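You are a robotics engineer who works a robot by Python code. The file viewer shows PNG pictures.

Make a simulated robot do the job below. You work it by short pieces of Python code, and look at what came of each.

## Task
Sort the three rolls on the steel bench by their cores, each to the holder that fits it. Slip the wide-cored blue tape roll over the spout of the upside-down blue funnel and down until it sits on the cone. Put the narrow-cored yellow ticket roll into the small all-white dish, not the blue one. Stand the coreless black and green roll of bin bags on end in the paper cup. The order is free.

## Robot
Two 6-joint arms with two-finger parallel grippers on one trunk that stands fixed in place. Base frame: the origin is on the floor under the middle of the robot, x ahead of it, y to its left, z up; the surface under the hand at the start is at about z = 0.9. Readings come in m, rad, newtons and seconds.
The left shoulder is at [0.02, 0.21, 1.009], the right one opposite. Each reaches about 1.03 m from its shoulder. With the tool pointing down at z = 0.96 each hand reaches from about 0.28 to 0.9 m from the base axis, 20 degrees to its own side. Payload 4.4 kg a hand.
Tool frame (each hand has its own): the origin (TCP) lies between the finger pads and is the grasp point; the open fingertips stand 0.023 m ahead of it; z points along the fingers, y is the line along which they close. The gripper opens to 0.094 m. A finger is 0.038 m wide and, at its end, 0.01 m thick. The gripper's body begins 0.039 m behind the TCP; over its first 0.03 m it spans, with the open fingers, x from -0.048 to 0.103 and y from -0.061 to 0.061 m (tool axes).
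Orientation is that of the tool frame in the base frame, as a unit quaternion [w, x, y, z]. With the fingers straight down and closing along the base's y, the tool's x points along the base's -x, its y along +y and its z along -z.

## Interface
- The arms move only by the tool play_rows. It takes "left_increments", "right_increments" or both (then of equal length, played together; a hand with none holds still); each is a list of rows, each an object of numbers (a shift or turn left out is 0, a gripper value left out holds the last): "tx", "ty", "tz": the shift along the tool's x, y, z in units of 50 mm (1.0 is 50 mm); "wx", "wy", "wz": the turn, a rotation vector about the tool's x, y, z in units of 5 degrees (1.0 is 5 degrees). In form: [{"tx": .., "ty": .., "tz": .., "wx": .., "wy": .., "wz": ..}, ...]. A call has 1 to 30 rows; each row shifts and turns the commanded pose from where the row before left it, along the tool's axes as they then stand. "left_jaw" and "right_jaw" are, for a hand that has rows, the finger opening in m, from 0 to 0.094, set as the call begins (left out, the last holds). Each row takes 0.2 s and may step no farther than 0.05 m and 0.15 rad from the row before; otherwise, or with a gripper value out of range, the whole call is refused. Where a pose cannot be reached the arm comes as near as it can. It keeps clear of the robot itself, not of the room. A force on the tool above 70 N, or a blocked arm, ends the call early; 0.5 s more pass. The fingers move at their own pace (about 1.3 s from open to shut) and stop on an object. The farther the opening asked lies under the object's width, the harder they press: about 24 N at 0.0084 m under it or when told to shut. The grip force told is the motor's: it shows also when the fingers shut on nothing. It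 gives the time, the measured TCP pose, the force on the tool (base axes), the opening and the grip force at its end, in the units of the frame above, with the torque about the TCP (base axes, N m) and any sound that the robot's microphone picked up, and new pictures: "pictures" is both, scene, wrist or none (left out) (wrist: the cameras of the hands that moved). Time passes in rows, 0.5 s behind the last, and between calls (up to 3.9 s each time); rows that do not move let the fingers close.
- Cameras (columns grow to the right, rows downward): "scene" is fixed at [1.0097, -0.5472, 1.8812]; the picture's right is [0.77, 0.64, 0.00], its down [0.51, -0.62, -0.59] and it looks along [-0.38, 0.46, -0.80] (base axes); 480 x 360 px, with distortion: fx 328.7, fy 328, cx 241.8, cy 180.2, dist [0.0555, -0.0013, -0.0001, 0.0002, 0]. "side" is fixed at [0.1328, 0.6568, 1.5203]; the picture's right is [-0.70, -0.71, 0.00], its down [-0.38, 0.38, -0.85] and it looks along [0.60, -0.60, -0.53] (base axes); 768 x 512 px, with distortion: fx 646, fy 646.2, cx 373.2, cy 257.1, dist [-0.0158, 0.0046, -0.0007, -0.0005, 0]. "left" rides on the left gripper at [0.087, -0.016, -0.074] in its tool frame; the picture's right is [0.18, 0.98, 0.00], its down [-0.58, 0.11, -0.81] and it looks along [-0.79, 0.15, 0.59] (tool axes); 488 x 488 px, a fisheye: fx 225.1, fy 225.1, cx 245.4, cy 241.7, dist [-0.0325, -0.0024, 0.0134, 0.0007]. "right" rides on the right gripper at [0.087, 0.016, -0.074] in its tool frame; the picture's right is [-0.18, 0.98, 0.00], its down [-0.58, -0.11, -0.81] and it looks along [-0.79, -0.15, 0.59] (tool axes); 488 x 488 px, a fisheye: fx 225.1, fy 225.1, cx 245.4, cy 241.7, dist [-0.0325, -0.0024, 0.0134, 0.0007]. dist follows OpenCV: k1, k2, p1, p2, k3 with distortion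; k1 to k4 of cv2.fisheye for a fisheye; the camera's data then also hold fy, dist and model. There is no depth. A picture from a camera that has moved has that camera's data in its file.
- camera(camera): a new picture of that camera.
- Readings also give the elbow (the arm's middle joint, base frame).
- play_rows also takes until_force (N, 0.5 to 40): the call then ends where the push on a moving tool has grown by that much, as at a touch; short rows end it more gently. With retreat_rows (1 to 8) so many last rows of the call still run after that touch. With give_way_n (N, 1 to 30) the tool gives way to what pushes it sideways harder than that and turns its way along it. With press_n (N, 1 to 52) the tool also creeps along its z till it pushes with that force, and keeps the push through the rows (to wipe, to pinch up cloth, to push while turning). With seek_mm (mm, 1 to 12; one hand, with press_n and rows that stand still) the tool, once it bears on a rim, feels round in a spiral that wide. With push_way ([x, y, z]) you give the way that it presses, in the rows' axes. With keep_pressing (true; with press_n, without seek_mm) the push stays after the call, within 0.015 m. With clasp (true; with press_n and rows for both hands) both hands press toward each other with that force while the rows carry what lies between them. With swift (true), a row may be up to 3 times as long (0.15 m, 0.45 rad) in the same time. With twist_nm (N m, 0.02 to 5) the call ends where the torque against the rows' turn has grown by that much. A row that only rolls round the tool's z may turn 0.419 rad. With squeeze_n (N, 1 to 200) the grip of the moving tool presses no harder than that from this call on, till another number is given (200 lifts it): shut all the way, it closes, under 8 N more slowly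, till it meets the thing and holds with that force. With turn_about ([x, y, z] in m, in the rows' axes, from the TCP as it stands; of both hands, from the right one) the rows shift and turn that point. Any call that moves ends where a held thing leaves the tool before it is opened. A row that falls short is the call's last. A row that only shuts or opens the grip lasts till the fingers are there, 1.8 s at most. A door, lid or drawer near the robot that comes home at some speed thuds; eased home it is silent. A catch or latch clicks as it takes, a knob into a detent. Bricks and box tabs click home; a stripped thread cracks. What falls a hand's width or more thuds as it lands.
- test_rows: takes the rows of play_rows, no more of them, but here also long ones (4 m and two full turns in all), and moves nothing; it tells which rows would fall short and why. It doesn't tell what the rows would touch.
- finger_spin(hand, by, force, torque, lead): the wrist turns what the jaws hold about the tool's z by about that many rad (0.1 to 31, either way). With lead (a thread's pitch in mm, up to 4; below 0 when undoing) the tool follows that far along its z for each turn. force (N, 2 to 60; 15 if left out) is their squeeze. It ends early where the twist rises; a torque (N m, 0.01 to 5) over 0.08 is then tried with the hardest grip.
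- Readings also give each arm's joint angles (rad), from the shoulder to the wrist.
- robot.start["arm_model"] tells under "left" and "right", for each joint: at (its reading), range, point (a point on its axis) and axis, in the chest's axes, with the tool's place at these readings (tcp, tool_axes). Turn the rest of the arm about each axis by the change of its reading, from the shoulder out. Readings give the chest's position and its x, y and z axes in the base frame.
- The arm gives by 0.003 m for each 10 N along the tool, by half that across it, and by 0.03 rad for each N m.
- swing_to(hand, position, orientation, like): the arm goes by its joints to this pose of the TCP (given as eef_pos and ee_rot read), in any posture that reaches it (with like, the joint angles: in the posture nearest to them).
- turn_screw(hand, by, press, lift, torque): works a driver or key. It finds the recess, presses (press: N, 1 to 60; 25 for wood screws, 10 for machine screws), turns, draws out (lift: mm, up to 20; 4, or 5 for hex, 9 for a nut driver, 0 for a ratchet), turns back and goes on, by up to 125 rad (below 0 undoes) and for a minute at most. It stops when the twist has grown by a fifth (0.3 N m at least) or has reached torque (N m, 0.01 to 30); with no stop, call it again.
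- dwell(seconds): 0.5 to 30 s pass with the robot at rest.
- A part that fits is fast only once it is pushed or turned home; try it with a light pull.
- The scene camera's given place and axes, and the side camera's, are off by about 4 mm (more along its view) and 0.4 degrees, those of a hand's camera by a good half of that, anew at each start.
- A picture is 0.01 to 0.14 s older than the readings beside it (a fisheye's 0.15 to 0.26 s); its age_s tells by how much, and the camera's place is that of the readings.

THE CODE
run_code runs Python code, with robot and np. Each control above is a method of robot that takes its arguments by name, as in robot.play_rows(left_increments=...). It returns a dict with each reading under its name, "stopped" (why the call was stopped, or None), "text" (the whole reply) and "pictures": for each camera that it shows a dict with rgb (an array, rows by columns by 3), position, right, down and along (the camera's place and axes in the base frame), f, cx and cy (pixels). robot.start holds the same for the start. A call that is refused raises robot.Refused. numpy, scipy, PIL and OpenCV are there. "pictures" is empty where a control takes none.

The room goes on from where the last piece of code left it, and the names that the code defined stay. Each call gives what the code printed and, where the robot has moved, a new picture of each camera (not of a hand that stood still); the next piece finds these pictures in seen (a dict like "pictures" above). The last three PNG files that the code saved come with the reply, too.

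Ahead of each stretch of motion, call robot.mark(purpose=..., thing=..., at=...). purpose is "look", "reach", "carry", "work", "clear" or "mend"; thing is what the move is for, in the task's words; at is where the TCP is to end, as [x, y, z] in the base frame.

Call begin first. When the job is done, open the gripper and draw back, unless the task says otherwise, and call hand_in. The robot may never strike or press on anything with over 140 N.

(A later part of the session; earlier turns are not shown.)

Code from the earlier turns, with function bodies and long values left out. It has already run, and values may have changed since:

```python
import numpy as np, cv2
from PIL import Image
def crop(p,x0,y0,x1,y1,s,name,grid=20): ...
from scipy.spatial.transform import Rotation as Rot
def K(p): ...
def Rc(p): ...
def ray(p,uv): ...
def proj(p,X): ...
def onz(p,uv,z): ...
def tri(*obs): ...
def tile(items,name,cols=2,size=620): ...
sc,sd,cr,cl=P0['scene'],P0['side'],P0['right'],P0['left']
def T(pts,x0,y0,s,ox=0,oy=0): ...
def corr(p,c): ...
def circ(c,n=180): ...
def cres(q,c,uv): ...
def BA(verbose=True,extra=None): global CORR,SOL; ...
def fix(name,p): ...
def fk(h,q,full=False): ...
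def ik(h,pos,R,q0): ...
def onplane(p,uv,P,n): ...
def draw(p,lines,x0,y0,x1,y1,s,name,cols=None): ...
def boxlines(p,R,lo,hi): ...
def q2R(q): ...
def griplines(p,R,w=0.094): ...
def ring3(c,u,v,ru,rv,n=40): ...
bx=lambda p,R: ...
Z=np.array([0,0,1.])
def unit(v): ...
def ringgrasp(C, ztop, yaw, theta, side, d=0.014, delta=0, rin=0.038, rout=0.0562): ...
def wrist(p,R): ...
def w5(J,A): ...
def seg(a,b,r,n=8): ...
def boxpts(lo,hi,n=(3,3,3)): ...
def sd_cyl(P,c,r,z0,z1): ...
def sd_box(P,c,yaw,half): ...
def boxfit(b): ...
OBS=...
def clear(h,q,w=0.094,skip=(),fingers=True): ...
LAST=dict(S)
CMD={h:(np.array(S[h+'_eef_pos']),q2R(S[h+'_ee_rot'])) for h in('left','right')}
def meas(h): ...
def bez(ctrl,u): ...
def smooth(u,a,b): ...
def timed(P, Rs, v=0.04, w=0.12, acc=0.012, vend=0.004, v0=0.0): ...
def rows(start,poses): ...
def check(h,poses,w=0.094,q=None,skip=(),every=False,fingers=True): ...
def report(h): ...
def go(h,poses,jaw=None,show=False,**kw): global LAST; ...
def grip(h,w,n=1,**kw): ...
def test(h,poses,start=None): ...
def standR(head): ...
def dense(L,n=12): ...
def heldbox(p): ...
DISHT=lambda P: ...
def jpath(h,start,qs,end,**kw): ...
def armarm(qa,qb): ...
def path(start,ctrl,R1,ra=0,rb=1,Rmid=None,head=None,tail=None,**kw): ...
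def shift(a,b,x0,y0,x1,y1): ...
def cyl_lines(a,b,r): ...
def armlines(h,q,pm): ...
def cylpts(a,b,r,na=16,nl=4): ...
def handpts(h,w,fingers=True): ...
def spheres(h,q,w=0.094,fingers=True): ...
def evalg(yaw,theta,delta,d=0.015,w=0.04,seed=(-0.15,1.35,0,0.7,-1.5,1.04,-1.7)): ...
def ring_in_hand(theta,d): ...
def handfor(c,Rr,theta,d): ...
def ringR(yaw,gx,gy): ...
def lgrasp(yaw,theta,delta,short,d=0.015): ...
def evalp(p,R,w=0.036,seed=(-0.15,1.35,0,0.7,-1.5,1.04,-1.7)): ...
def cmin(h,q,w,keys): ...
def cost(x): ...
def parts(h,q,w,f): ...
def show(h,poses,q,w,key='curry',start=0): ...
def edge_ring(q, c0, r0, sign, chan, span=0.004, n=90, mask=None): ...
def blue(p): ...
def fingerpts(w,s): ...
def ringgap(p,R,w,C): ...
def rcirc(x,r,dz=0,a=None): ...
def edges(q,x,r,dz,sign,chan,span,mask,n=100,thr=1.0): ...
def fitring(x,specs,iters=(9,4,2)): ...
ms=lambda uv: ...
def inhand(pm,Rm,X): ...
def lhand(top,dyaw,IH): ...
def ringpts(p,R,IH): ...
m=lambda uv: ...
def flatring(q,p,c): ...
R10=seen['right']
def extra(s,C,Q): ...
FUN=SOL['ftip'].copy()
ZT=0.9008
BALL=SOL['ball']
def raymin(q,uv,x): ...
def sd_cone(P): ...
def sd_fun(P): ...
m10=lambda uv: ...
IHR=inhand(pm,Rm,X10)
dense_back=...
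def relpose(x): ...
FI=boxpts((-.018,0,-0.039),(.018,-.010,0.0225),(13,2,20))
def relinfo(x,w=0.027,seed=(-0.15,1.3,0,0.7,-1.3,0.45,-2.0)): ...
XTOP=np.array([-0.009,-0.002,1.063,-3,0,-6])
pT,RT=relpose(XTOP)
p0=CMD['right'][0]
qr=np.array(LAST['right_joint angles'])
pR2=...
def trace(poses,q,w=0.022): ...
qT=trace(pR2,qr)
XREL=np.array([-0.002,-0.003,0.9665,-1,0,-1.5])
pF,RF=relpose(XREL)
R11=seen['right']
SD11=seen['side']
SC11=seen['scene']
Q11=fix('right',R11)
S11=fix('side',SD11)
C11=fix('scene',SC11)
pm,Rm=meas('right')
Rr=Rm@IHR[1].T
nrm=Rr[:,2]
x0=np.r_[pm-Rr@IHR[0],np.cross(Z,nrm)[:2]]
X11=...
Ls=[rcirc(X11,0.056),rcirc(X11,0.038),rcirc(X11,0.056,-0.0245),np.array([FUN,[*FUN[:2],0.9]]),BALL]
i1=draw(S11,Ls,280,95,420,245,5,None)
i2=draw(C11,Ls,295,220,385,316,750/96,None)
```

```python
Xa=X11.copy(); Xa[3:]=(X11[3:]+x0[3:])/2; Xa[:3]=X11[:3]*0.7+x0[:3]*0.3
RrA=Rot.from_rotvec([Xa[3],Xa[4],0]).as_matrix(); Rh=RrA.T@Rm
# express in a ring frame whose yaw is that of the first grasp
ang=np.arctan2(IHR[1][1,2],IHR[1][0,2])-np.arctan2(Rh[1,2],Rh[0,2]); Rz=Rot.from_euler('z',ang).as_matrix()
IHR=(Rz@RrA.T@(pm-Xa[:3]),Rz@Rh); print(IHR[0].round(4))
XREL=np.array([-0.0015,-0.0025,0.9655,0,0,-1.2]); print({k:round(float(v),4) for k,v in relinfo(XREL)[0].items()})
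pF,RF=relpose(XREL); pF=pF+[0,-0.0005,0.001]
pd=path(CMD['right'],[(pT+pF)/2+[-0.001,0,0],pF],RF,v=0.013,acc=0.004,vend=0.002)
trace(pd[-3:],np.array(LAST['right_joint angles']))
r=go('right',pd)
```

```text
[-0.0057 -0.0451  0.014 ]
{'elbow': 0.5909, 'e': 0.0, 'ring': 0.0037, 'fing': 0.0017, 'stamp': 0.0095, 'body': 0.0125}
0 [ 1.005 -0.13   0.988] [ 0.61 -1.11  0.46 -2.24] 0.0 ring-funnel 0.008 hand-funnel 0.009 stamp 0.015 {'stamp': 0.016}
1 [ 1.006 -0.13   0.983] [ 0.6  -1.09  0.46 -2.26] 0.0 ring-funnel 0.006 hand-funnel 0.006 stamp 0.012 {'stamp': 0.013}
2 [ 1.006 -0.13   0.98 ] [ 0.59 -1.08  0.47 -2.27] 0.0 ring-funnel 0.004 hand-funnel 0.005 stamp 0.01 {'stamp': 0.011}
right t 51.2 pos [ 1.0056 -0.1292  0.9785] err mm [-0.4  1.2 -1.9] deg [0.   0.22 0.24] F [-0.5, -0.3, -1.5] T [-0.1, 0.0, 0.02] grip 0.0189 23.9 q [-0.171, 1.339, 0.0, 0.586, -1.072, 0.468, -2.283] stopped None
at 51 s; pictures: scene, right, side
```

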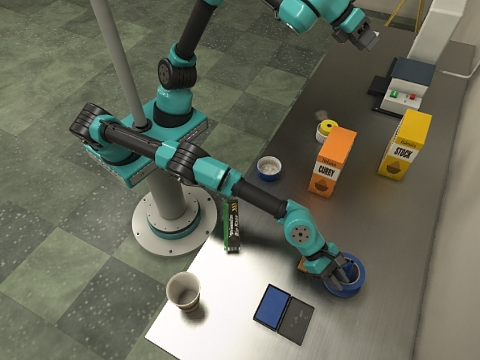

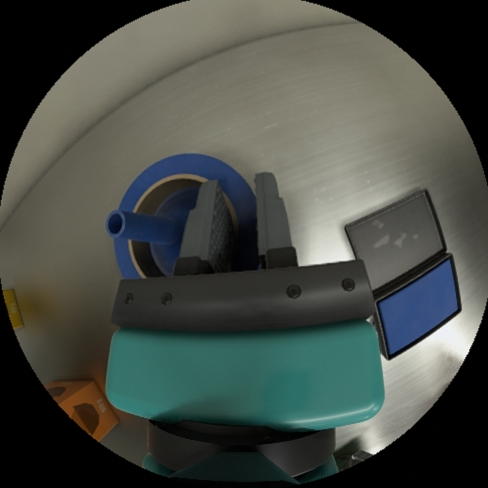

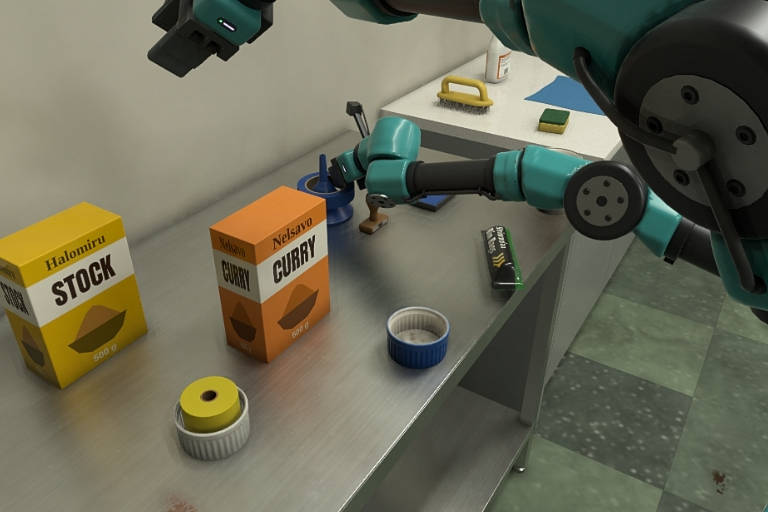

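```python
R12=seen['right']; SD12=seen['side']; SC12=seen['scene']; Q12=fix('right',R12); S12=fix('side',SD12)
pm,Rm=meas('right'); Rr=Rm@IHR[1].T; X12=np.r_[pm-Rr@IHR[0],np.cross(Z,Rr[:,2])[:2]]; print(X12[:3]-FUN*[1,1,0],np.degrees(X12[3:]).round(1))
for w in(0.019,0.025,0.027): print(w,sd_fun((FI+[0,-w/2,0])@Rm.T+pm).min().round(4))
print('ring gap',sd_fun(ringpts(pm,Rm,IHR)).min().round(4),'stamp',shift(sd,SD12,357,216,390,237),'spout',shift(sd,SD12,314,150,330,170))
Ls=[rcirc(X12,0.056),rcirc(X12,0.038),rcirc(X12,0.056,-0.0245),circ([*FUN,0.006]),circ([*FUN[:2],0.9725,0.008]),circ(SOL['funB'])]
i1=draw(S12,Ls,285,130,415,250,6,None); i2=draw(Q12,Ls,95,140,295,300,4.5,None); Image.fromarray(np.hstack([i1,i2])).save('a.png')
```

```text
[-0.00218216 -0.00181642  0.96462879] [ 0. -1.]
0.019 0.0038
0.025 0.0013
0.027 0.0005
ring gap 0.0035 stamp (array([-0.04, -0.01], dtype=float32), 0.889) spout (array([ 0.44, -0.27], dtype=float32), 0.854)
at 51 s; pictures: a.png
```

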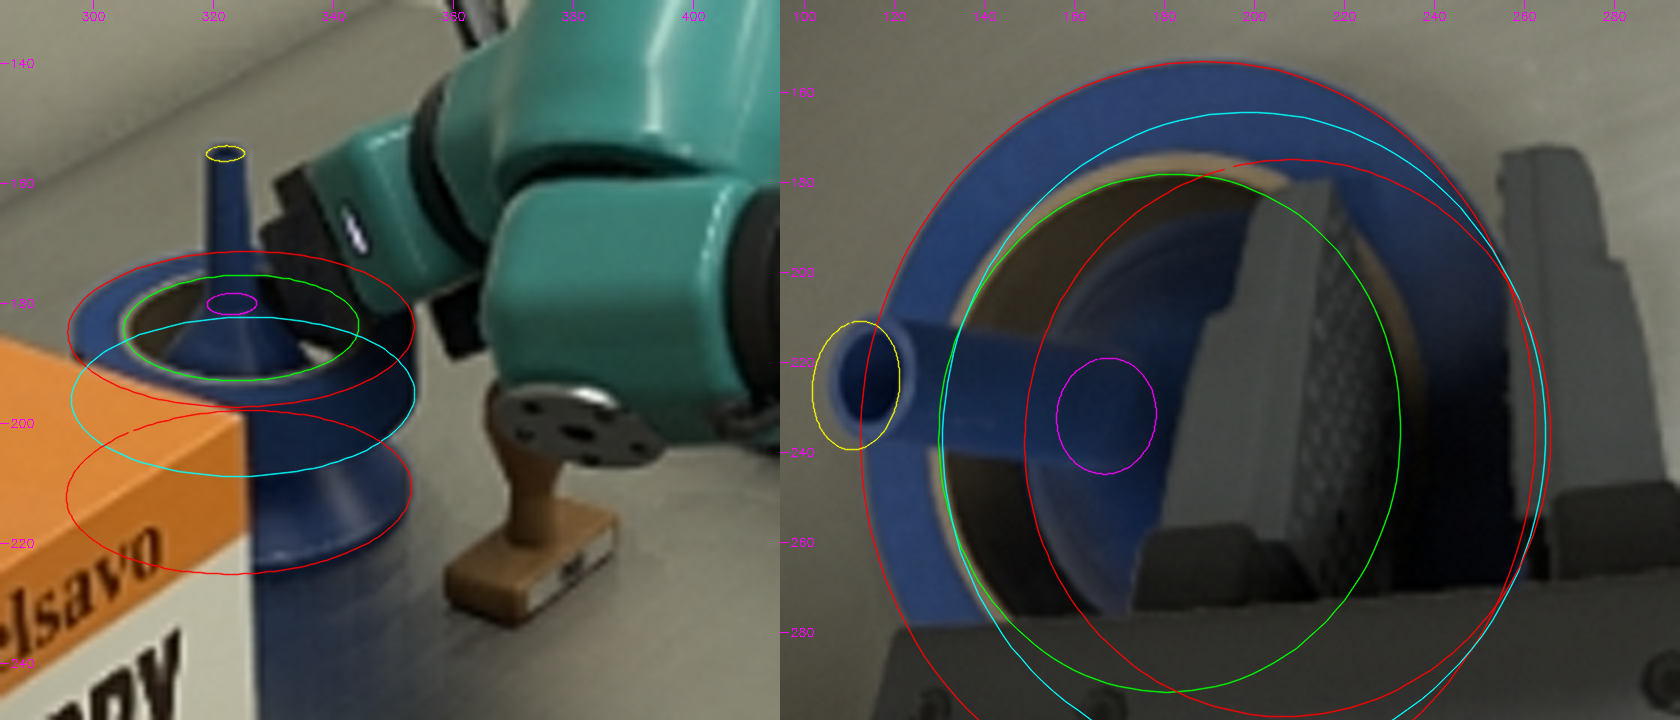

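```python
robot.mark(purpose='clear',thing='blue tape roll',at=pF.tolist())
r=grip('right',0.026)
```

```text
right t 51.8 pos [ 1.0058 -0.1285  0.9803] err mm [-0.2  1.9 -0.1] deg [0.   0.22 0.24] F [0.2, -0.7, 0.4] T [0.02, -0.02, -0.02] grip 0.0262 0.0 q [-0.171, 1.339, 0.0, 0.586, -1.072, 0.468, -2.283] stopped None
at 52 s; pictures: scene, right, side
```

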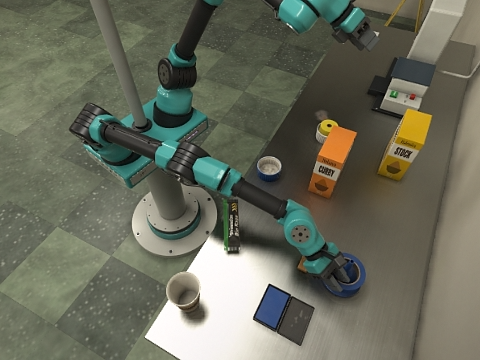

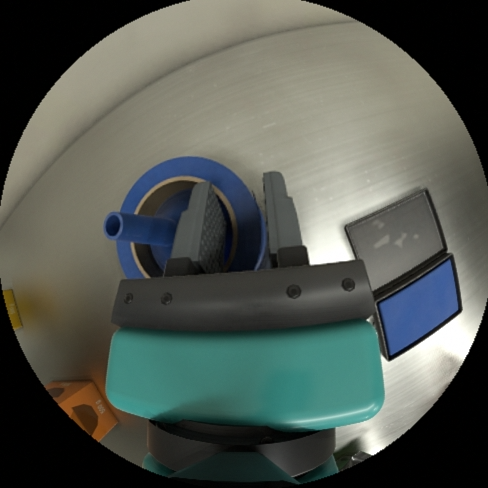

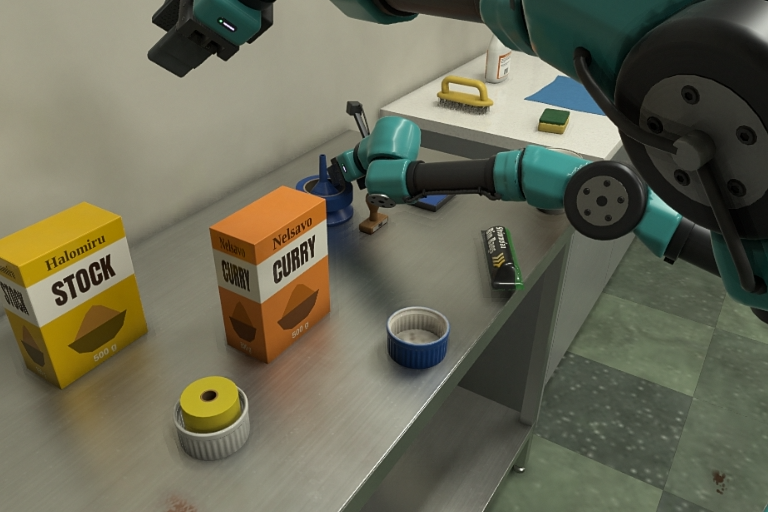

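```python
R13=seen['right']; SD13=seen['side']; SC13=seen['scene']; Q13=fix('right',R13); S13=fix('side',SD13); C13=fix('scene',SC13)
m13=lambda uv:uv[1]<262 and not(180<uv[0]<222 and uv[1]>178) and not(uv[0]<170 and 208<uv[1]<246) and uv[0]<255
X13=fitring(np.r_[FUN[:2],0.957,0,0],[(Q13,0.041,0,1,blue(R13),m13,1),(Q13,0.056,0,-1,blue(R13),lambda uv:m13(uv) and uv[0]<215,1),(S13,0.041,0,1,blue(SD13),lambda uv:uv[0]<317 or (uv[1]>190 and uv[0]<338),0.6),(C13,0.041,0,1,blue(SC13),lambda uv:uv[0]>353,0.5)],(5,3,2))
Ls=[rcirc(X13,0.056),rcirc(X13,0.038),rcirc(X13,0.056,-0.0245),circ([*FUN,0.006])]
i1=draw(S13,Ls,285,130,415,250,6,None); i2=draw(Q13,Ls,95,140,295,300,4.5,None); Image.fromarray(np.hstack([i1,i2])).save('a.png')
P=rcirc(X13,0.038,-0.0245); print('core-cone gap',sd_cone(P).min().round(4),sd_cone(P).max().round(4))
pm,Rm=meas('right'); print(np.round(ringgap(pm,Rm,0.026,X13[:3]),4))
```

```text
ring [ 1.0124 -0.0828  0.958 ] tilt [ 1.8 -1.9] n [46, 30, 36, 33] med 0.23
core-cone gap 0.0004 0.0023
[[0.0593 0.0698 0.9528]
 [0.0233 0.0343 0.9524]]
at 52 s; pictures: a.png
```

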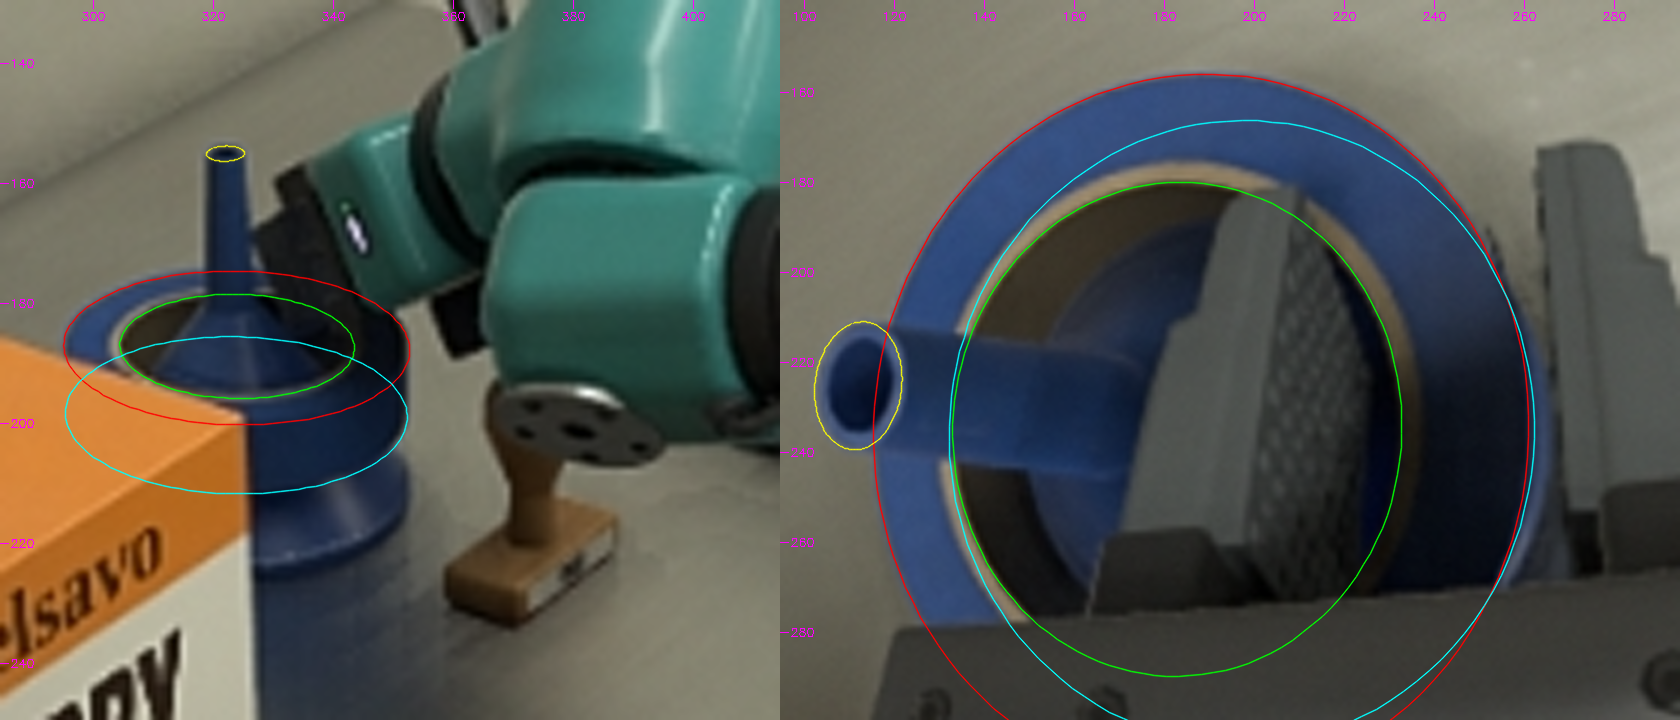

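```python
SC,SD=fix('scene',sc),fix('side',sd)
B0=(SOL['b1']+SOL['b2'])/2; B1=(SOL['b3']+SOL['b4'])/2; ax=B1-B0; LB=np.linalg.norm(ax); ax[2]=0; ax=unit(ax); Bc=(B0+B1)/2; print(Bc,ax,LB)
print('bag shift',shift(sd,SD13,482,222,526,292),'cup',shift(sc,SC13,163,268,203,312))
Cc=SOL['cup'].copy(); OBS['cup']=lambda P:sd_cyl(P,Cc,0.046,0.9,1.013)
OBS['tape']=lambda P:sd_cyl(P,FUN,0.058,0.9,0.960)
beta=np.radians(30); SG=0.047
zt=-np.cos(beta)*Z-np.sin(beta)*ax; xt=ax*np.cos(beta)-Z*np.sin(beta); RB=np.c_[xt,np.cross(zt,xt),zt]
PB=np.r_[Bc[:2],0.935]+ax*SG
p0,R0=CMD['right']; qr=np.array(LAST['right_joint angles'])
pC=p0+[-0.065,-0.012,0.075]
pR3=path(CMD['right'],[p0+[-0.012,-0.002,0.04],pC],R0,v=0.025,acc=0.005,vend=0.008)
q=qr
for i,(p,R) in enumerate(pR3):
    q,e=ik('right',p,R,q); pp=p+[-0.0002,0.0015,0]; H=handpts('right',0.026)@R.T+pp; B=dense_back@R.T+pp
    print(i,p.round(3),q[3].round(2),'funnel',sd_fun(H).min().round(3),'stamp',OBS['stamp'](np.c_[B,np.zeros(len(B))]).min().round(3),np.round([g for g in ringgap(pp,R,0.026,X13[:3]) if g],4).tolist())
qC=q
qB,e=ik('right',PB,RB,[-0.03,0.93,0,1.17,0.1,1.4,-2.2]); qB2,e=ik('right',PB+[0.005,-0.003,0.08],RB,qB); qB3,e=ik('right',PB+[0.02,0,0.15],RB,qB2); print(qB.round(2),qB3.round(2))
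pR4=jpath('right',(pC,R0),[qC,(qC+qB3)/2+[0,-0.06,0,0,0,0,0],qB3,qB2,qB],(PB,RB),v=0.04,w=0.13,acc=0.012,vend=0.003,v0=0.008)
q=qC
for i,(p,R) in enumerate(pR4):
    q,e=ik('right',p,R,q); print(i,p.round(3),q.round(2),{k:v for k,v in clear('right',q,0.075).items() if v<0.05})
test('right',pR3+pR4[1::2])
for hd in(-48,-35):
    RC=standR(np.radians(hd)); nC=np.array([np.cos(np.radians(hd)),np.sin(np.radians(hd)),0]); PC=np.r_[Cc[:2],1.175]-nC*0.011
    p2=path((PB,RB),[PB+[0,0,0.16],np.r_[0.69,-0.33,1.24],PC],RC,0.08,0.85)
    q2=check('right',p2,0.05,qB); check('right',path((PC,RC),[np.r_[PC[:2],1.045]],RC),0.05,q2)
```

```text
[ 0.64656677 -0.16100147  0.92411463] [ 0.67107546 -0.74138905  0.        ] 0.18862381736679196
bag shift (array([ 0.08, -0.04], dtype=float32), 0.975) cup (array([-0.05,  0.01], dtype=float32), 1.0)
0 [ 1.004 -0.131  0.986] 0.62 funnel 0.006 stamp 0.014 []
1 [ 0.999 -0.131  0.996] 0.69 funnel 0.012 stamp 0.02 []
2 [ 0.991 -0.133  1.01 ] 0.79 funnel 0.017 stamp 0.026 []
3 [ 0.98  -0.135  1.024] 0.9 funnel 0.023 stamp 0.036 []
4 [ 0.968 -0.137  1.035] 0.99 funnel 0.03 stamp 0.047 []
5 [ 0.957 -0.139  1.044] 1.06 funnel 0.04 stamp 0.057 []
6 [ 0.948 -0.141  1.05 ] 1.11 funnel 0.05 stamp 0.066 []
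7 [ 0.941 -0.142  1.055] 1.15 funnel 0.058 stamp 0.073 []
[-0.07  0.88  0.    1.28  0.08  1.32 -2.21] [-0.14  0.81  0.    1.01  0.1   1.65 -2.12]
0 [ 0.939 -0.153  1.059] [-0.16  0.99  0.    1.15 -1.51  0.43 -1.77] {}
1 [ 0.935 -0.17   1.064] [-0.16  0.98  0.    1.14 -1.44  0.48 -1.79] {}
2 [ 0.927 -0.194  1.069] [-0.16  0.96  0.    1.13 -1.33  0.56 -1.81] {}
3 [ 0.914 -0.217  1.071] [-0.16  0.94  0.    1.12 -1.22  0.65 -1.83] {}
4 [ 0.899 -0.235  1.07 ] [-0.15  0.93  0.    1.12 -1.1   0.74 -1.86] {}
5 [ 0.881 -0.249  1.068] [-0.15  0.91  0.    1.11 -0.99  0.83 -1.88] {}
6 [ 0.862 -0.258  1.063] [-0.15  0.9   0.    1.1  -0.87  0.91 -1.91] {}
7 [ 0.842 -0.262  1.058] [-0.15  0.88  0.    1.09 -0.75  1.   -1.94] {}
8 [ 0.821 -0.262  1.053] [-0.14  0.87  0.    1.09 -0.64  1.08 -1.96] {}
9 [ 0.8   -0.259  1.047] [-0.14  0.86  0.    1.09 -0.52  1.16 -1.99] {}
10 [ 0.779 -0.252  1.043] [-0.14  0.85  0.    1.09 -0.41  1.23 -2.02] {}
11 [ 0.759 -0.242  1.038] [-0.13  0.84  0.    1.09 -0.3   1.3  -2.05] {}
12 [ 0.739 -0.231  1.034] [-0.13  0.83  0.    1.1  -0.19  1.37 -2.08] {}
13 [ 0.72  -0.219  1.027] [-0.12  0.83  0.    1.12 -0.08  1.42 -2.11] {}
14 [ 0.703 -0.207  1.014] [-0.11  0.83  0.    1.15  0.01  1.44 -2.14] {}
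15 [ 0.69  -0.199  0.99 ] [-0.09  0.84  0.    1.2   0.06  1.43 -2.17] {}
16 [ 0.684 -0.197  0.969] [-0.08  0.85  0.    1.23  0.08  1.39 -2.19] {'table': 0.04}
17 [ 0.68  -0.196  0.952] [-0.08  0.87  0.    1.26  0.08  1.36 -2.2 ] {'table': 0.023}
18 [ 0.679 -0.196  0.941] [-0.07  0.87  0.    1.27  0.08  1.34 -2.21] {'table': 0.012}
19 [ 0.678 -0.196  0.935] [-0.07  0.88  0.    1.28  0.08  1.32 -2.21] {'table': 0.007}
every row is in reach
right 20 rows; ikerr 0.0 max dq 0.17 min elbow 1.24 end q [ 0.02  0.4   0.    1.84 -1.8   0.9  -1.14] {'table': (0.017, 0)}
right 8 rows; ikerr 0.0 max dq 0.07 min elbow 1.86 end q [ 0.13  0.53  0.    1.96 -2.08  0.92 -0.81] {'cup': (0.005, 7)}
right 21 rows; ikerr 0.0 max dq 0.2 min elbow 1.24 end q [ 0.09  0.34  0.    1.9  -1.97  0.67 -1.16] {'table': (0.016, 0)}
right 8 rows; ikerr 0.0 max dq 0.08 min elbow 1.91 end q [ 0.21  0.49  0.    1.99 -2.35  0.73 -0.77] {'cup': (0.005, 7)}
at 52 s; pictures: scene, side
```

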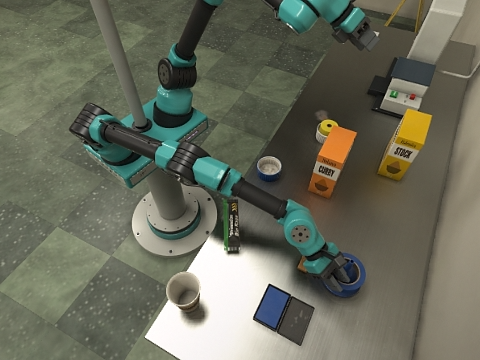

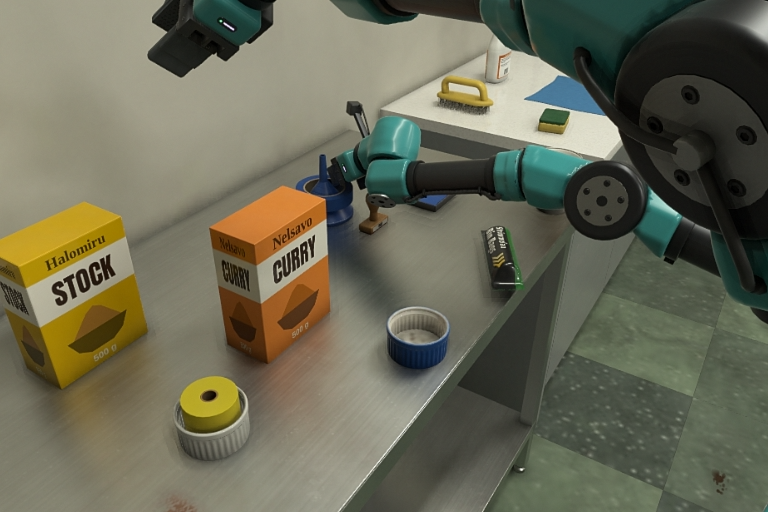

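```python
robot.mark(purpose='clear',thing='blue tape roll',at=pC.tolist())
r=go('right',pR3)
if not r['stopped']:
    robot.mark(purpose='reach',thing='black and green roll of bin bags',at=PB.tolist())
    r=go('right',pR4,jaw=0.08)
```

```text
right t 53.9 pos [ 0.9414 -0.1418  1.0544] err mm [ 0.4  0.6 -1. ] deg [-0.05  0.06  0.08] F [-0.1, -0.5, -0.3] T [-0.03, 0.04, 0.02] grip 0.0262 0.0 q [-0.162, 0.998, 0.0, 1.15, -1.545, 0.4, -1.768] stopped None
right t 58.3 pos [ 0.6792 -0.1963  0.9336] err mm [ 1.1 -0.5 -1.4] deg [-0.18 -0.12 -0.02] F [-1.4, -0.7, -0.8] T [0.0, 0.06, -0.03] grip 0.0805 0.1 q [-0.068, 0.878, 0.0, 1.278, 0.073, 1.319, -2.206] stopped None
at 58 s; pictures: scene, right, side
```

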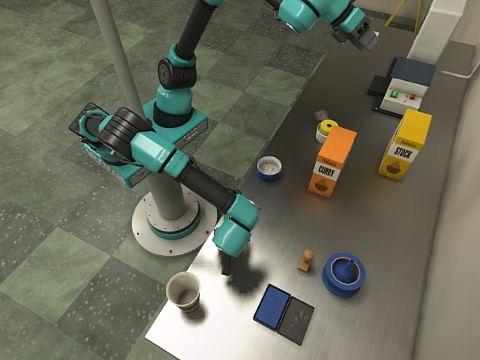

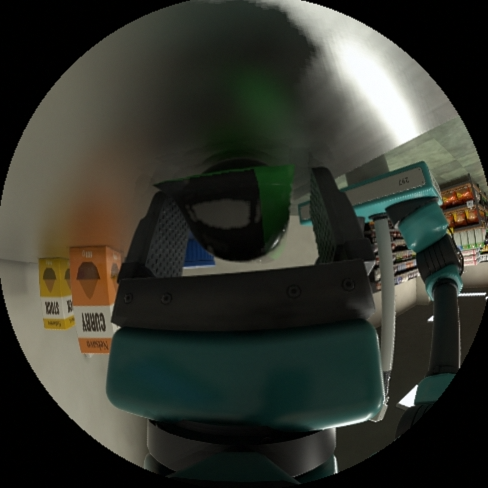

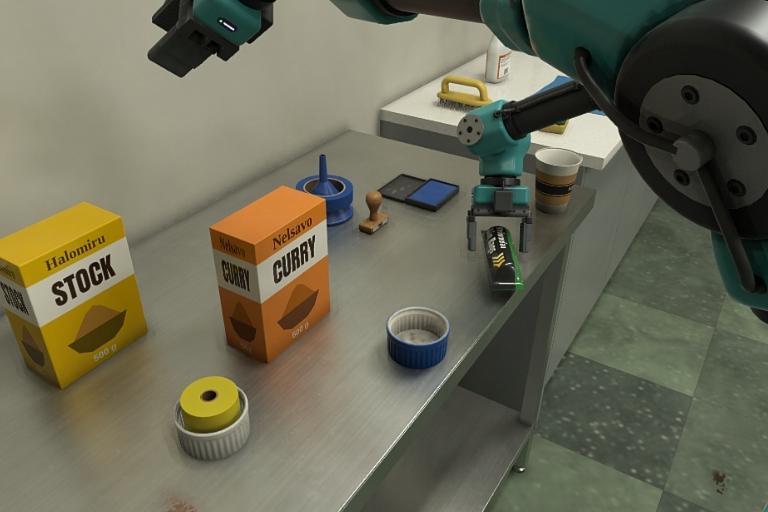

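```python
SC14=seen['scene']; SD14=seen['side']
pm,Rm=meas('right'); sdir=np.cross(Z,ax)
BP=np.vstack([ring3(Bc+ax*s,sdir,Z,0.0255,h,16) for s,h in((-0.0945,0.002),(-0.068,0.024),(0,0.024),(0.068,0.024),(0.0945,0.002))]); BPt=(BP-pm)@Rm
AXt=(np.array([B0,B1])-pm)@Rm
RC=standR(np.radians(-48)); off=(AXt.mean(0))@RC.T; PC=np.r_[Cc[:2]-off[:2],1.172]; print(off,(AXt@RC.T+PC).round(4))
pR5=path(CMD['right'],[PB+[0,0,0.16],np.r_[0.69,-0.31,1.24],PC+[0,0.005,0.025],PC],RC,0.08,0.8,v=0.035,w=0.12,acc=0.008,vend=0.004)
for i,(p,R) in enumerate(pR5):
    X=np.c_[BPt@R.T+p,np.zeros(len(BPt))]; print(i,p.round(3),X[:,2].min().round(3),OBS['cup'](X).min().round(3),end=' | ')
check('right',pR5,0.05); test('right',pR5)
r=grip('right',0.025)
```

```text
[ 0.00584689 -0.00726433 -0.04810333] [[ 0.7068 -0.4214  1.0296]
 [ 0.7085 -0.4232  1.2182]]
0 [ 0.678 -0.196  0.943] 0.909 0.13 | 1 [ 0.678 -0.197  0.959] 0.925 0.129 | 2 [ 0.678 -0.199  0.982] 0.949 0.126 | 3 [ 0.679 -0.206  1.013] 0.978 0.12 | 4 [ 0.68  -0.216  1.046] 1.003 0.112 | 5 [ 0.682 -0.229  1.076] 1.021 0.114 | 6 [ 0.683 -0.241  1.099] 1.031 0.123 | 7 [ 0.684 -0.253  1.117] 1.037 0.125 | 8 [ 0.685 -0.265  1.132] 1.042 0.13 | 9 [ 0.687 -0.276  1.145] 1.046 0.136 | 10 [ 0.688 -0.288  1.156] 1.046 0.128 | 11 [ 0.689 -0.3    1.165] 1.045 0.121 | 12 [ 0.691 -0.312  1.174] 1.045 0.1 | 13 [ 0.692 -0.324  1.181] 1.046 0.081 | 14 [ 0.693 -0.337  1.186] 1.047 0.066 | 15 [ 0.695 -0.35   1.19 ] 1.048 0.051 | 16 [ 0.696 -0.362  1.192] 1.049 0.038 | 17 [ 0.698 -0.376  1.193] 1.05 0.037 | 18 [ 0.7   -0.393  1.19 ] 1.047 0.034 | 19 [ 0.701 -0.405  1.184] 1.041 0.028 | 20 [ 0.702 -0.413  1.177] 1.035 0.022 | 21 [ 0.702 -0.415  1.172] 1.029 0.016 | right 22 rows; ikerr 0.0 max dq 0.17 min elbow 1.22 end q [ 0.03  0.4   0.    1.84 -1.81  0.9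  -1.14] {'table': (0.014, 0)}
every row is in reach
right t 59.2 pos [ 0.6777 -0.1954  0.9353] err mm [-0.4  0.4  0.3] deg [ 0.17  0.13 -0.08] F [-0.3, -0.2, 2.0] T [0.09, 0.08, 0.04] grip 0.0501 24.0 q [-0.066, 0.88, 0.0, 1.274, 0.08, 1.328, -2.21] stopped None
at 59 s; pictures: scene, right, side
```

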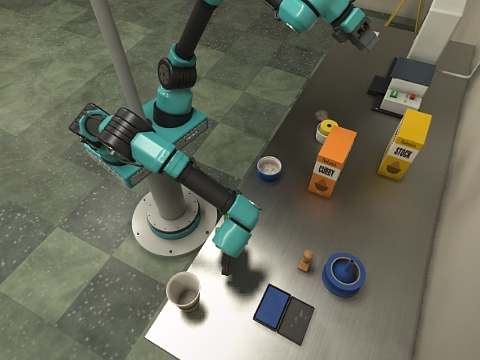

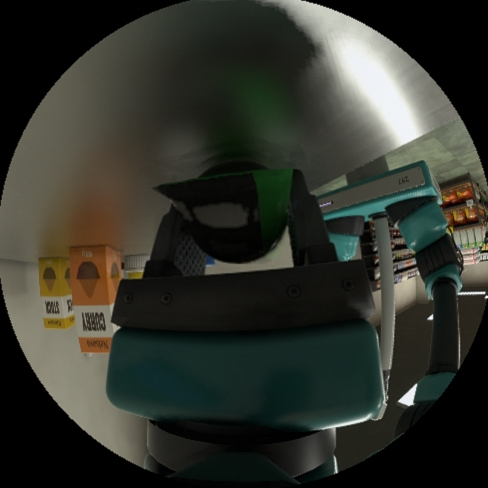

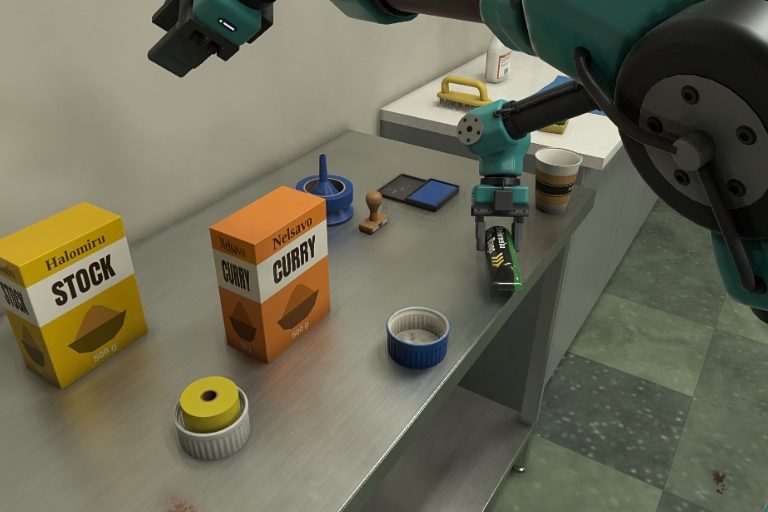

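```python
R15=seen['right']
pm,Rm=meas('right'); BPt=(BP-pm)@Rm; AXt=(np.array([B0,B1])-pm)@Rm
off=(AXt.mean(0))@RC.T; PC=np.r_[Cc[:2]-off[:2],1.172]
pR5=path(CMD['right'],[PB+[0,0,0.16],np.r_[0.69,-0.31,1.24],PC+[0,0.005,0.025],PC],RC,0.08,0.8,v=0.035,w=0.12,acc=0.008,vend=0.004)
robot.mark(purpose='carry',thing='black and green roll of bin bags',at=[*PC[:2],1.047])
r=go('right',pR5)
```

```text
right t 64.0 pos [ 0.7015 -0.4138  1.1724] err mm [1.4 0.  0.4] deg [0.08 0.27 0.17] F [0.1, -0.1, -1.9] T [0.0, 0.03, -0.01] grip 0.0501 24.4 q [0.024, 0.405, 0.0, 1.845, -1.798, 0.897, -1.143] stopped None
at 64 s; pictures: scene, right, side
```

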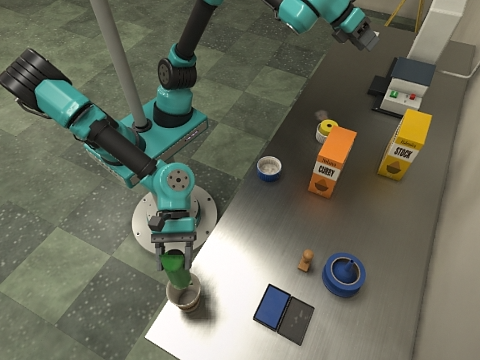

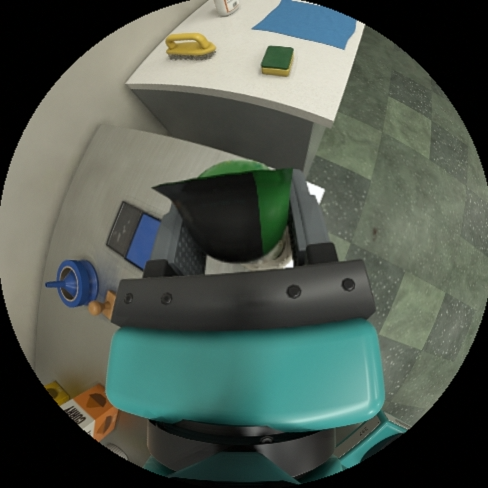

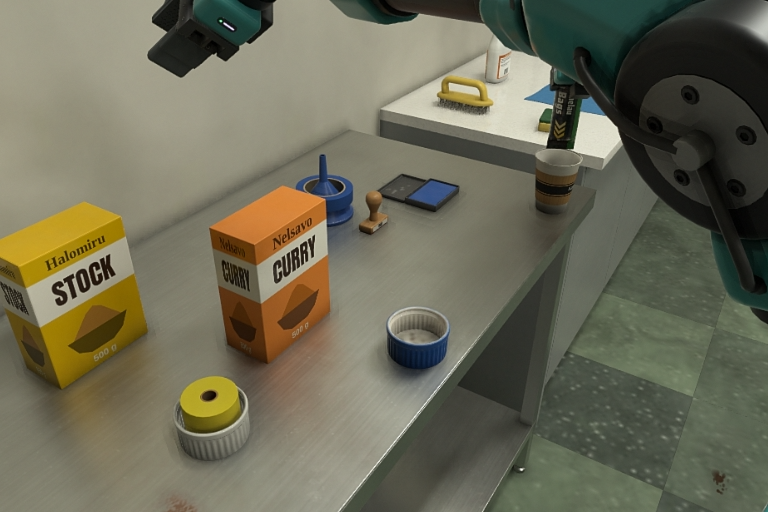

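```python
R16=seen['right']; SD16=seen['side']; SC16=seen['scene']; S16=fix('side',SD16); C16=fix('scene',SC16)
pm,Rm=meas('right'); W=BPt@Rm.T+pm; print((AXt@Rm.T+pm).round(4),Cc.round(4))
Ls=[W[:16],W[16:32],circ(Cc),circ([*Cc[:2],ZT,0.030]),W[48:64]]
i1=draw(S16,Ls,515,75,610,220,6,None); i2=draw(C16,Ls,150,235,220,322,10,None); Image.fromarray(np.hstack([i1,i2])).save('a.png')
i1=draw(S16,[],515,75,610,220,6,None); i2=draw(C16,[],150,235,220,322,10,None); Image.fromarray(np.hstack([i1,i2])).save('b.png')
```

```text
[[ 0.7079 -0.4217  1.0317]
 [ 0.7098 -0.4227  1.2203]] [ 0.7077 -0.4223  1.0128  0.045 ]
at 64 s; pictures: a.png, b.png
```

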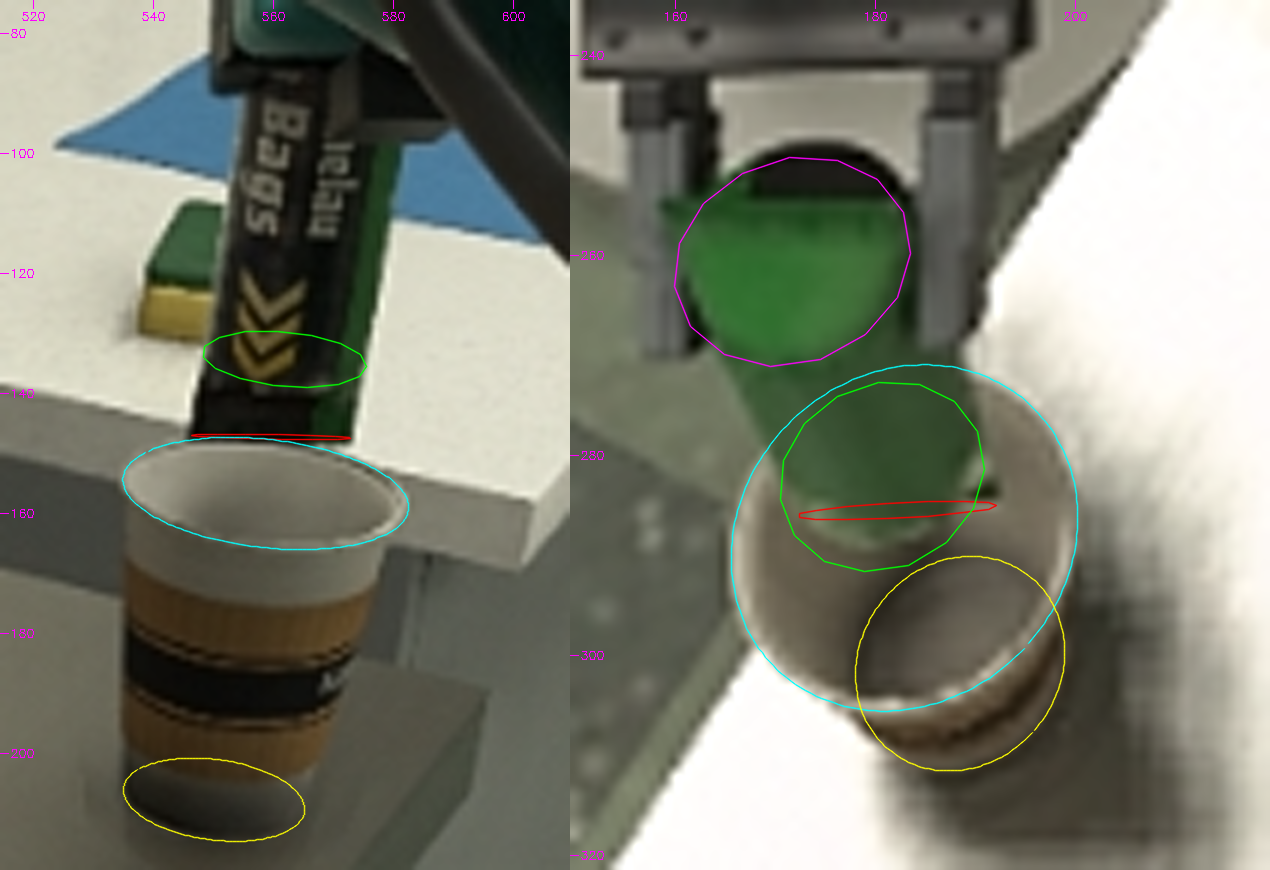

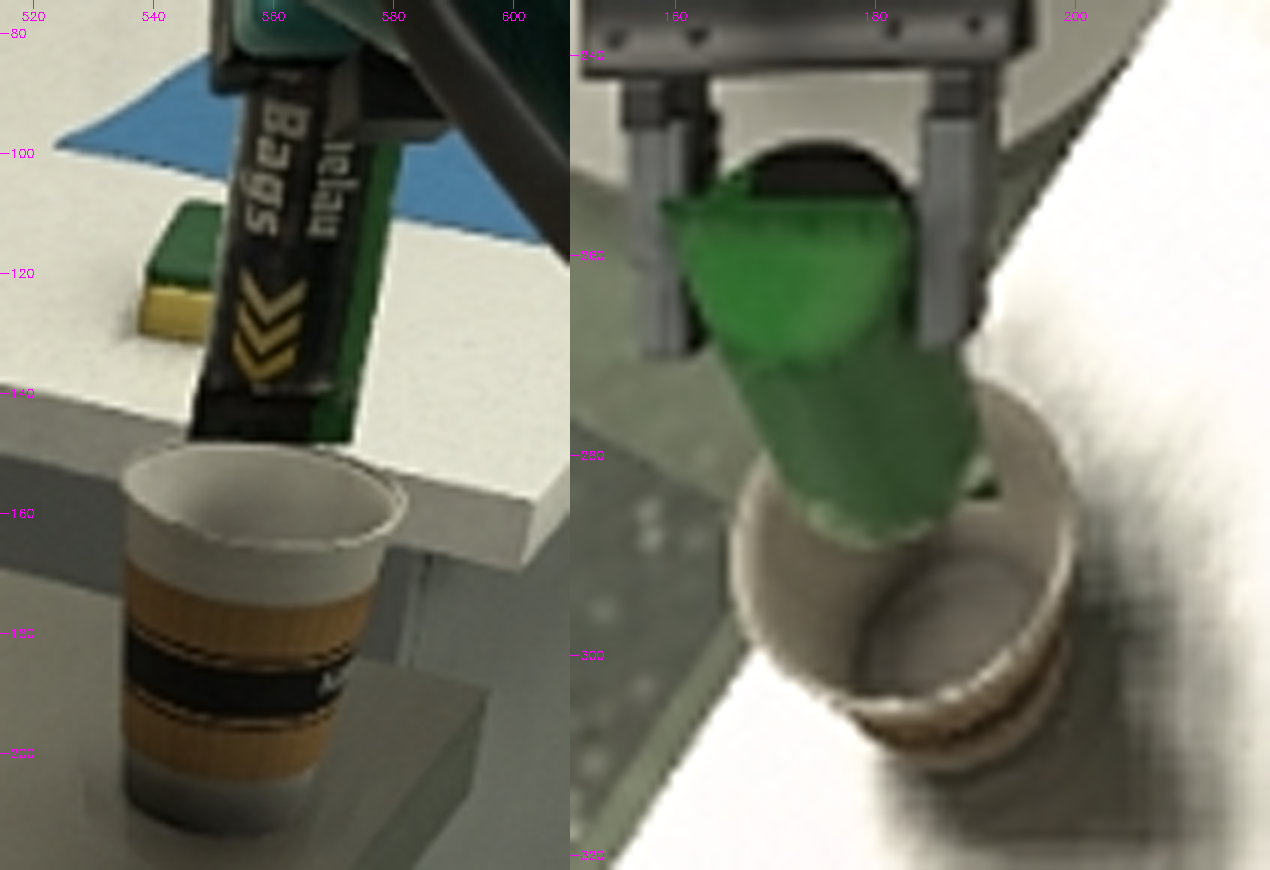

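```python
X,res=tri((S16,(546.0,147.8)),(C16,(192.4,283.7))); print(X,res,W[0].round(4),W[8].round(4))
k=W[0] if np.linalg.norm(W[0]-X)<np.linalg.norm(W[8]-X) else W[8]; err=X-k; print('end error',err.round(4))
low=(AXt@Rm.T+pm)[0]+err; corrxy=(Cc[:2]-low[:2])*0.8; print(corrxy)
assert np.linalg.norm(corrxy)<0.008
p0,R0=CMD['right']; zfloor=pm[2]-(low[2]-0.904); print('TCP z at floor',zfloor)
pI=np.r_[p0[:2]+corrxy,zfloor+0.014]
pd=path(CMD['right'],[np.r_[pI[:2],1.15],pI],R0,v=0.02,acc=0.005,vend=0.004)
r=go('right',pd)
```

```text
[ 0.7258 -0.4023  1.0311] [array([ 0.2, -0. ]), array([0.1, 0. ])] [ 0.7274 -0.4053  1.0314] [ 0.6903 -0.4395  1.0316]
end error [-0.0016  0.003  -0.0003]
[ 0.00111815 -0.00287481]
TCP z at floor 1.0450056361129785
right t 66.4 pos [ 0.704  -0.4159  1.0584] err mm [ 2.8  0.8 -0.6] deg [0.14 0.25 0.07] F [-0.4, 0.2, -1.9] T [-0.03, -0.02, -0.03] grip 0.0501 23.4 q [0.126, 0.52, 0.0, 1.943, -2.049, 0.906, -0.855] stopped None
at 66 s; pictures: scene, right, side
```

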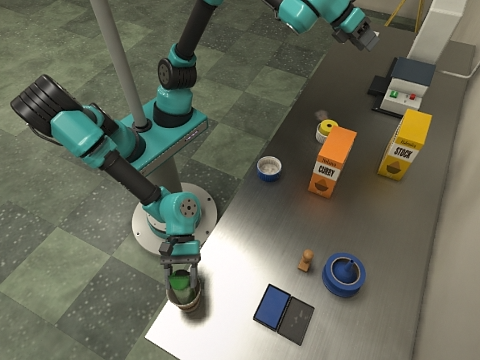

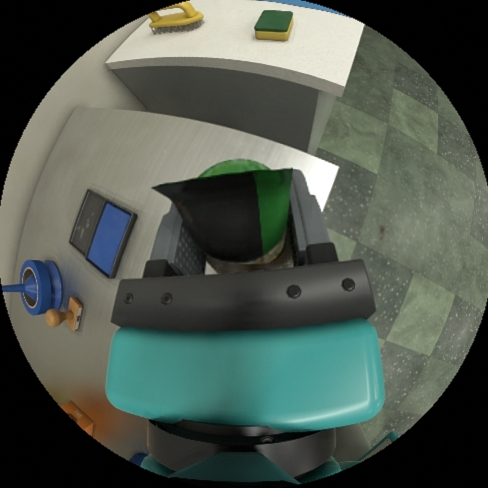

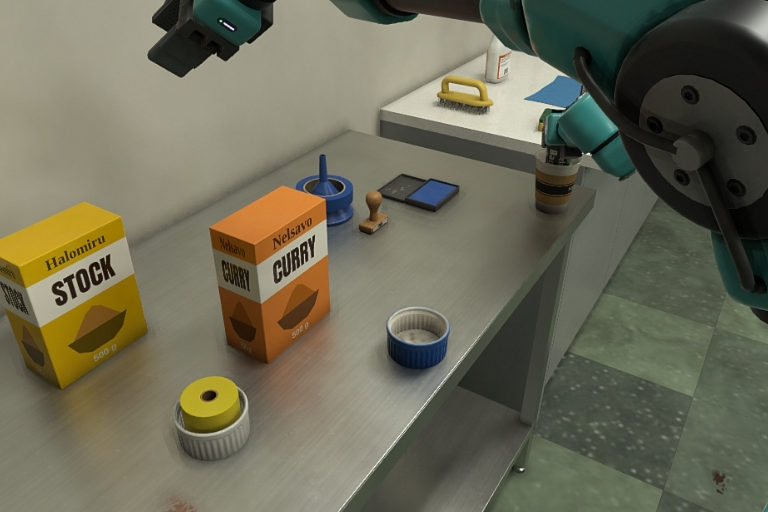

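```python
p0,R0=CMD['right']; tg=np.r_[p0[:2]+[-0.0012,-0.0007],zfloor-0.004]
pd=path(CMD['right'],[np.r_[tg[:2],p0[2]-0.006],tg],R0,v=0.0035,vend=0.002)
r=go('right',pd,until_force=3)
if r['stopped']: CMD['right']=(np.r_[tg[:2],LAST['right_eef_pos'][2]],R0)
print('cup shift',shift(SD16,seen['side'],534,176,578,215))
```

```text
right t 68.0 pos [ 0.7017 -0.4164  1.0464] err mm [0. 0. 0.] deg [0. 0. 0.] F [1.3, -0.6, -0.3] T [0.03, -0.04, -0.02] grip 0.0501 24.2 q [0.136, 0.534, 0.0, 1.955, -2.086, 0.916, -0.817] stopped stopped in row 5 (right hand): the force on the tool changed by as much as was asked; the commanded pose now lies on the row's line, as far along as the tool got
t: 68.0
left_eef_pos: [0.72, 0.3373, 1.3676]
left_ee_rot: [0.05, 0.765, 0.468, 0.44]
left_ft_force: [0.0, 0.2, 0.6]
left_torque: [-0.02, 0.02, 0.01]
left_grip_width: 0.0385
left_grip_force: 0.1
left_joint angles: [-0.222, 0.346, 0.0, 1.407, -1.096, 0.848, -1.449]
left_elbow: [0.2107, 0.3126, 1.425]
right_eef_pos: [0.7017, -0.4164, 1.0464]
right_ee_rot: [0.204, 0.791, -0.35, 0.458]
right_ft_force: [1.3, -0.6, -0.3]
right_torque: [0.03, -0.04, -0.02]
right_grip_width: 0.0501
right_grip_force: 24.2
right_joint angles: [0.136, 0.534, 0.0, 1.955, -2.086, 0.916, -0.817]
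right_elbow: [0.293, -0.373, 1.3577]
right joints allow a turn about the tool's z of: [3.84, -2.094]
chest position: [-0.0001, 0.0001, 1.0093]
chest axes: [[1.0, 0.0, 0.0], [0.0, 1.0, 0.0], [0.0, 0.0, 1.0]]
stopped in row 5 (right hand): the force on the tool changed by as much as was asked; the commanded pose now lies on the row's line, as far along as the tool got
cup shift (array([ 0.11, -0.01], dtype=float32), 0.997)
at 68 s; pictures: scene, right, side
```

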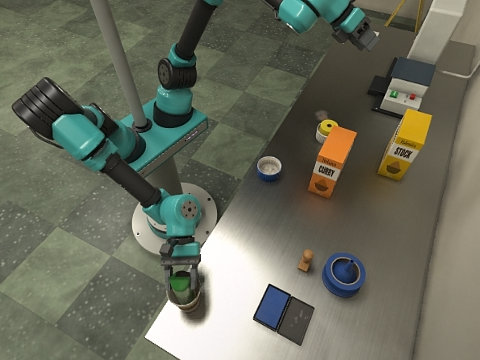

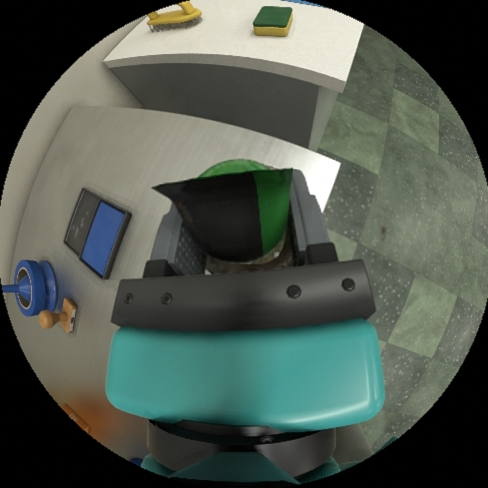

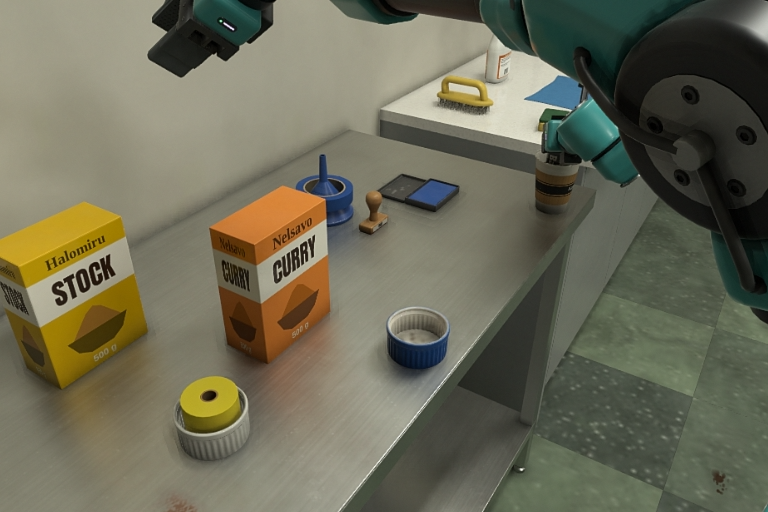

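```python
SD17=seen['side']; SC17=seen['scene']
pm,Rm=meas('right'); A2=AXt@Rm.T+pm; piv=A2[0]+err; u_=unit(A2[1]-A2[0]); aC=np.array([np.cos(np.radians(-48)),np.sin(np.radians(-48)),0])
lean0=np.degrees(np.arcsin(u_@aC)); offa=(piv-Cc[:3])@aC; print('pivot',piv.round(4),'offset along lean',offa.round(4),'lean now',lean0.round(2))
want=np.degrees(np.arctan((0.0172-offa)/(Cc[2]-piv[2]))); print('want',want)
dl=np.radians(min(want,9.5)-lean0); p0,R0=CMD['right']; pv=piv+(p0-pm); kx=np.cross(Z,aC)
ps=[]
for t in smooth(np.linspace(0,1,6)[1:],0,1):
    Rl_=Rot.from_rotvec(kx*dl*t).as_matrix(); ps.append((pv+Rl_@(p0-pv),Rl_@R0))
for w in(0.05,0.065,0.08):
    H=np.vstack([fingerpts(w,1),fingerpts(w,-1)])@ps[-1][1].T+ps[-1][0]+(pm-p0); print(w,'finger low',H[:,2].min().round(4))
check('right',ps,0.05)
robot.mark(purpose='carry',thing='black and green roll of bin bags',at=ps[-1][0].tolist())
r=go('right',ps)
print('cup shift',shift(SD16,seen['side'],534,176,578,215))
```

```text
pivot [ 0.7072 -0.4221  0.9055] offset along lean -0.0005 lean now 0.16
want 9.341032449607276
0.05 finger low 1.0177
0.065 finger low 1.0177
0.08 finger low 1.0177
right 5 rows; ikerr 0.0 max dq 0.07 min elbow 1.86 end q [ 0.14  0.54  0.    1.86 -1.84  0.78 -1.04] {'cup': (0.005, 3)}
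right t 69.4 pos [ 0.7168 -0.4332  1.0465] err mm [1.7 1.  0.6] deg [ 0.2  -0.27  0.36] F [-0.3, 0.8, 0.0] T [0.09, 0.01, 0.03] grip 0.0501 24.4 q [0.136, 0.539, 0.0, 1.855, -1.838, 0.777, -1.044] stopped None
cup shift (array([ 0.07, -0.03], dtype=float32), 0.995)
at 69 s; pictures: scene, right, side
```

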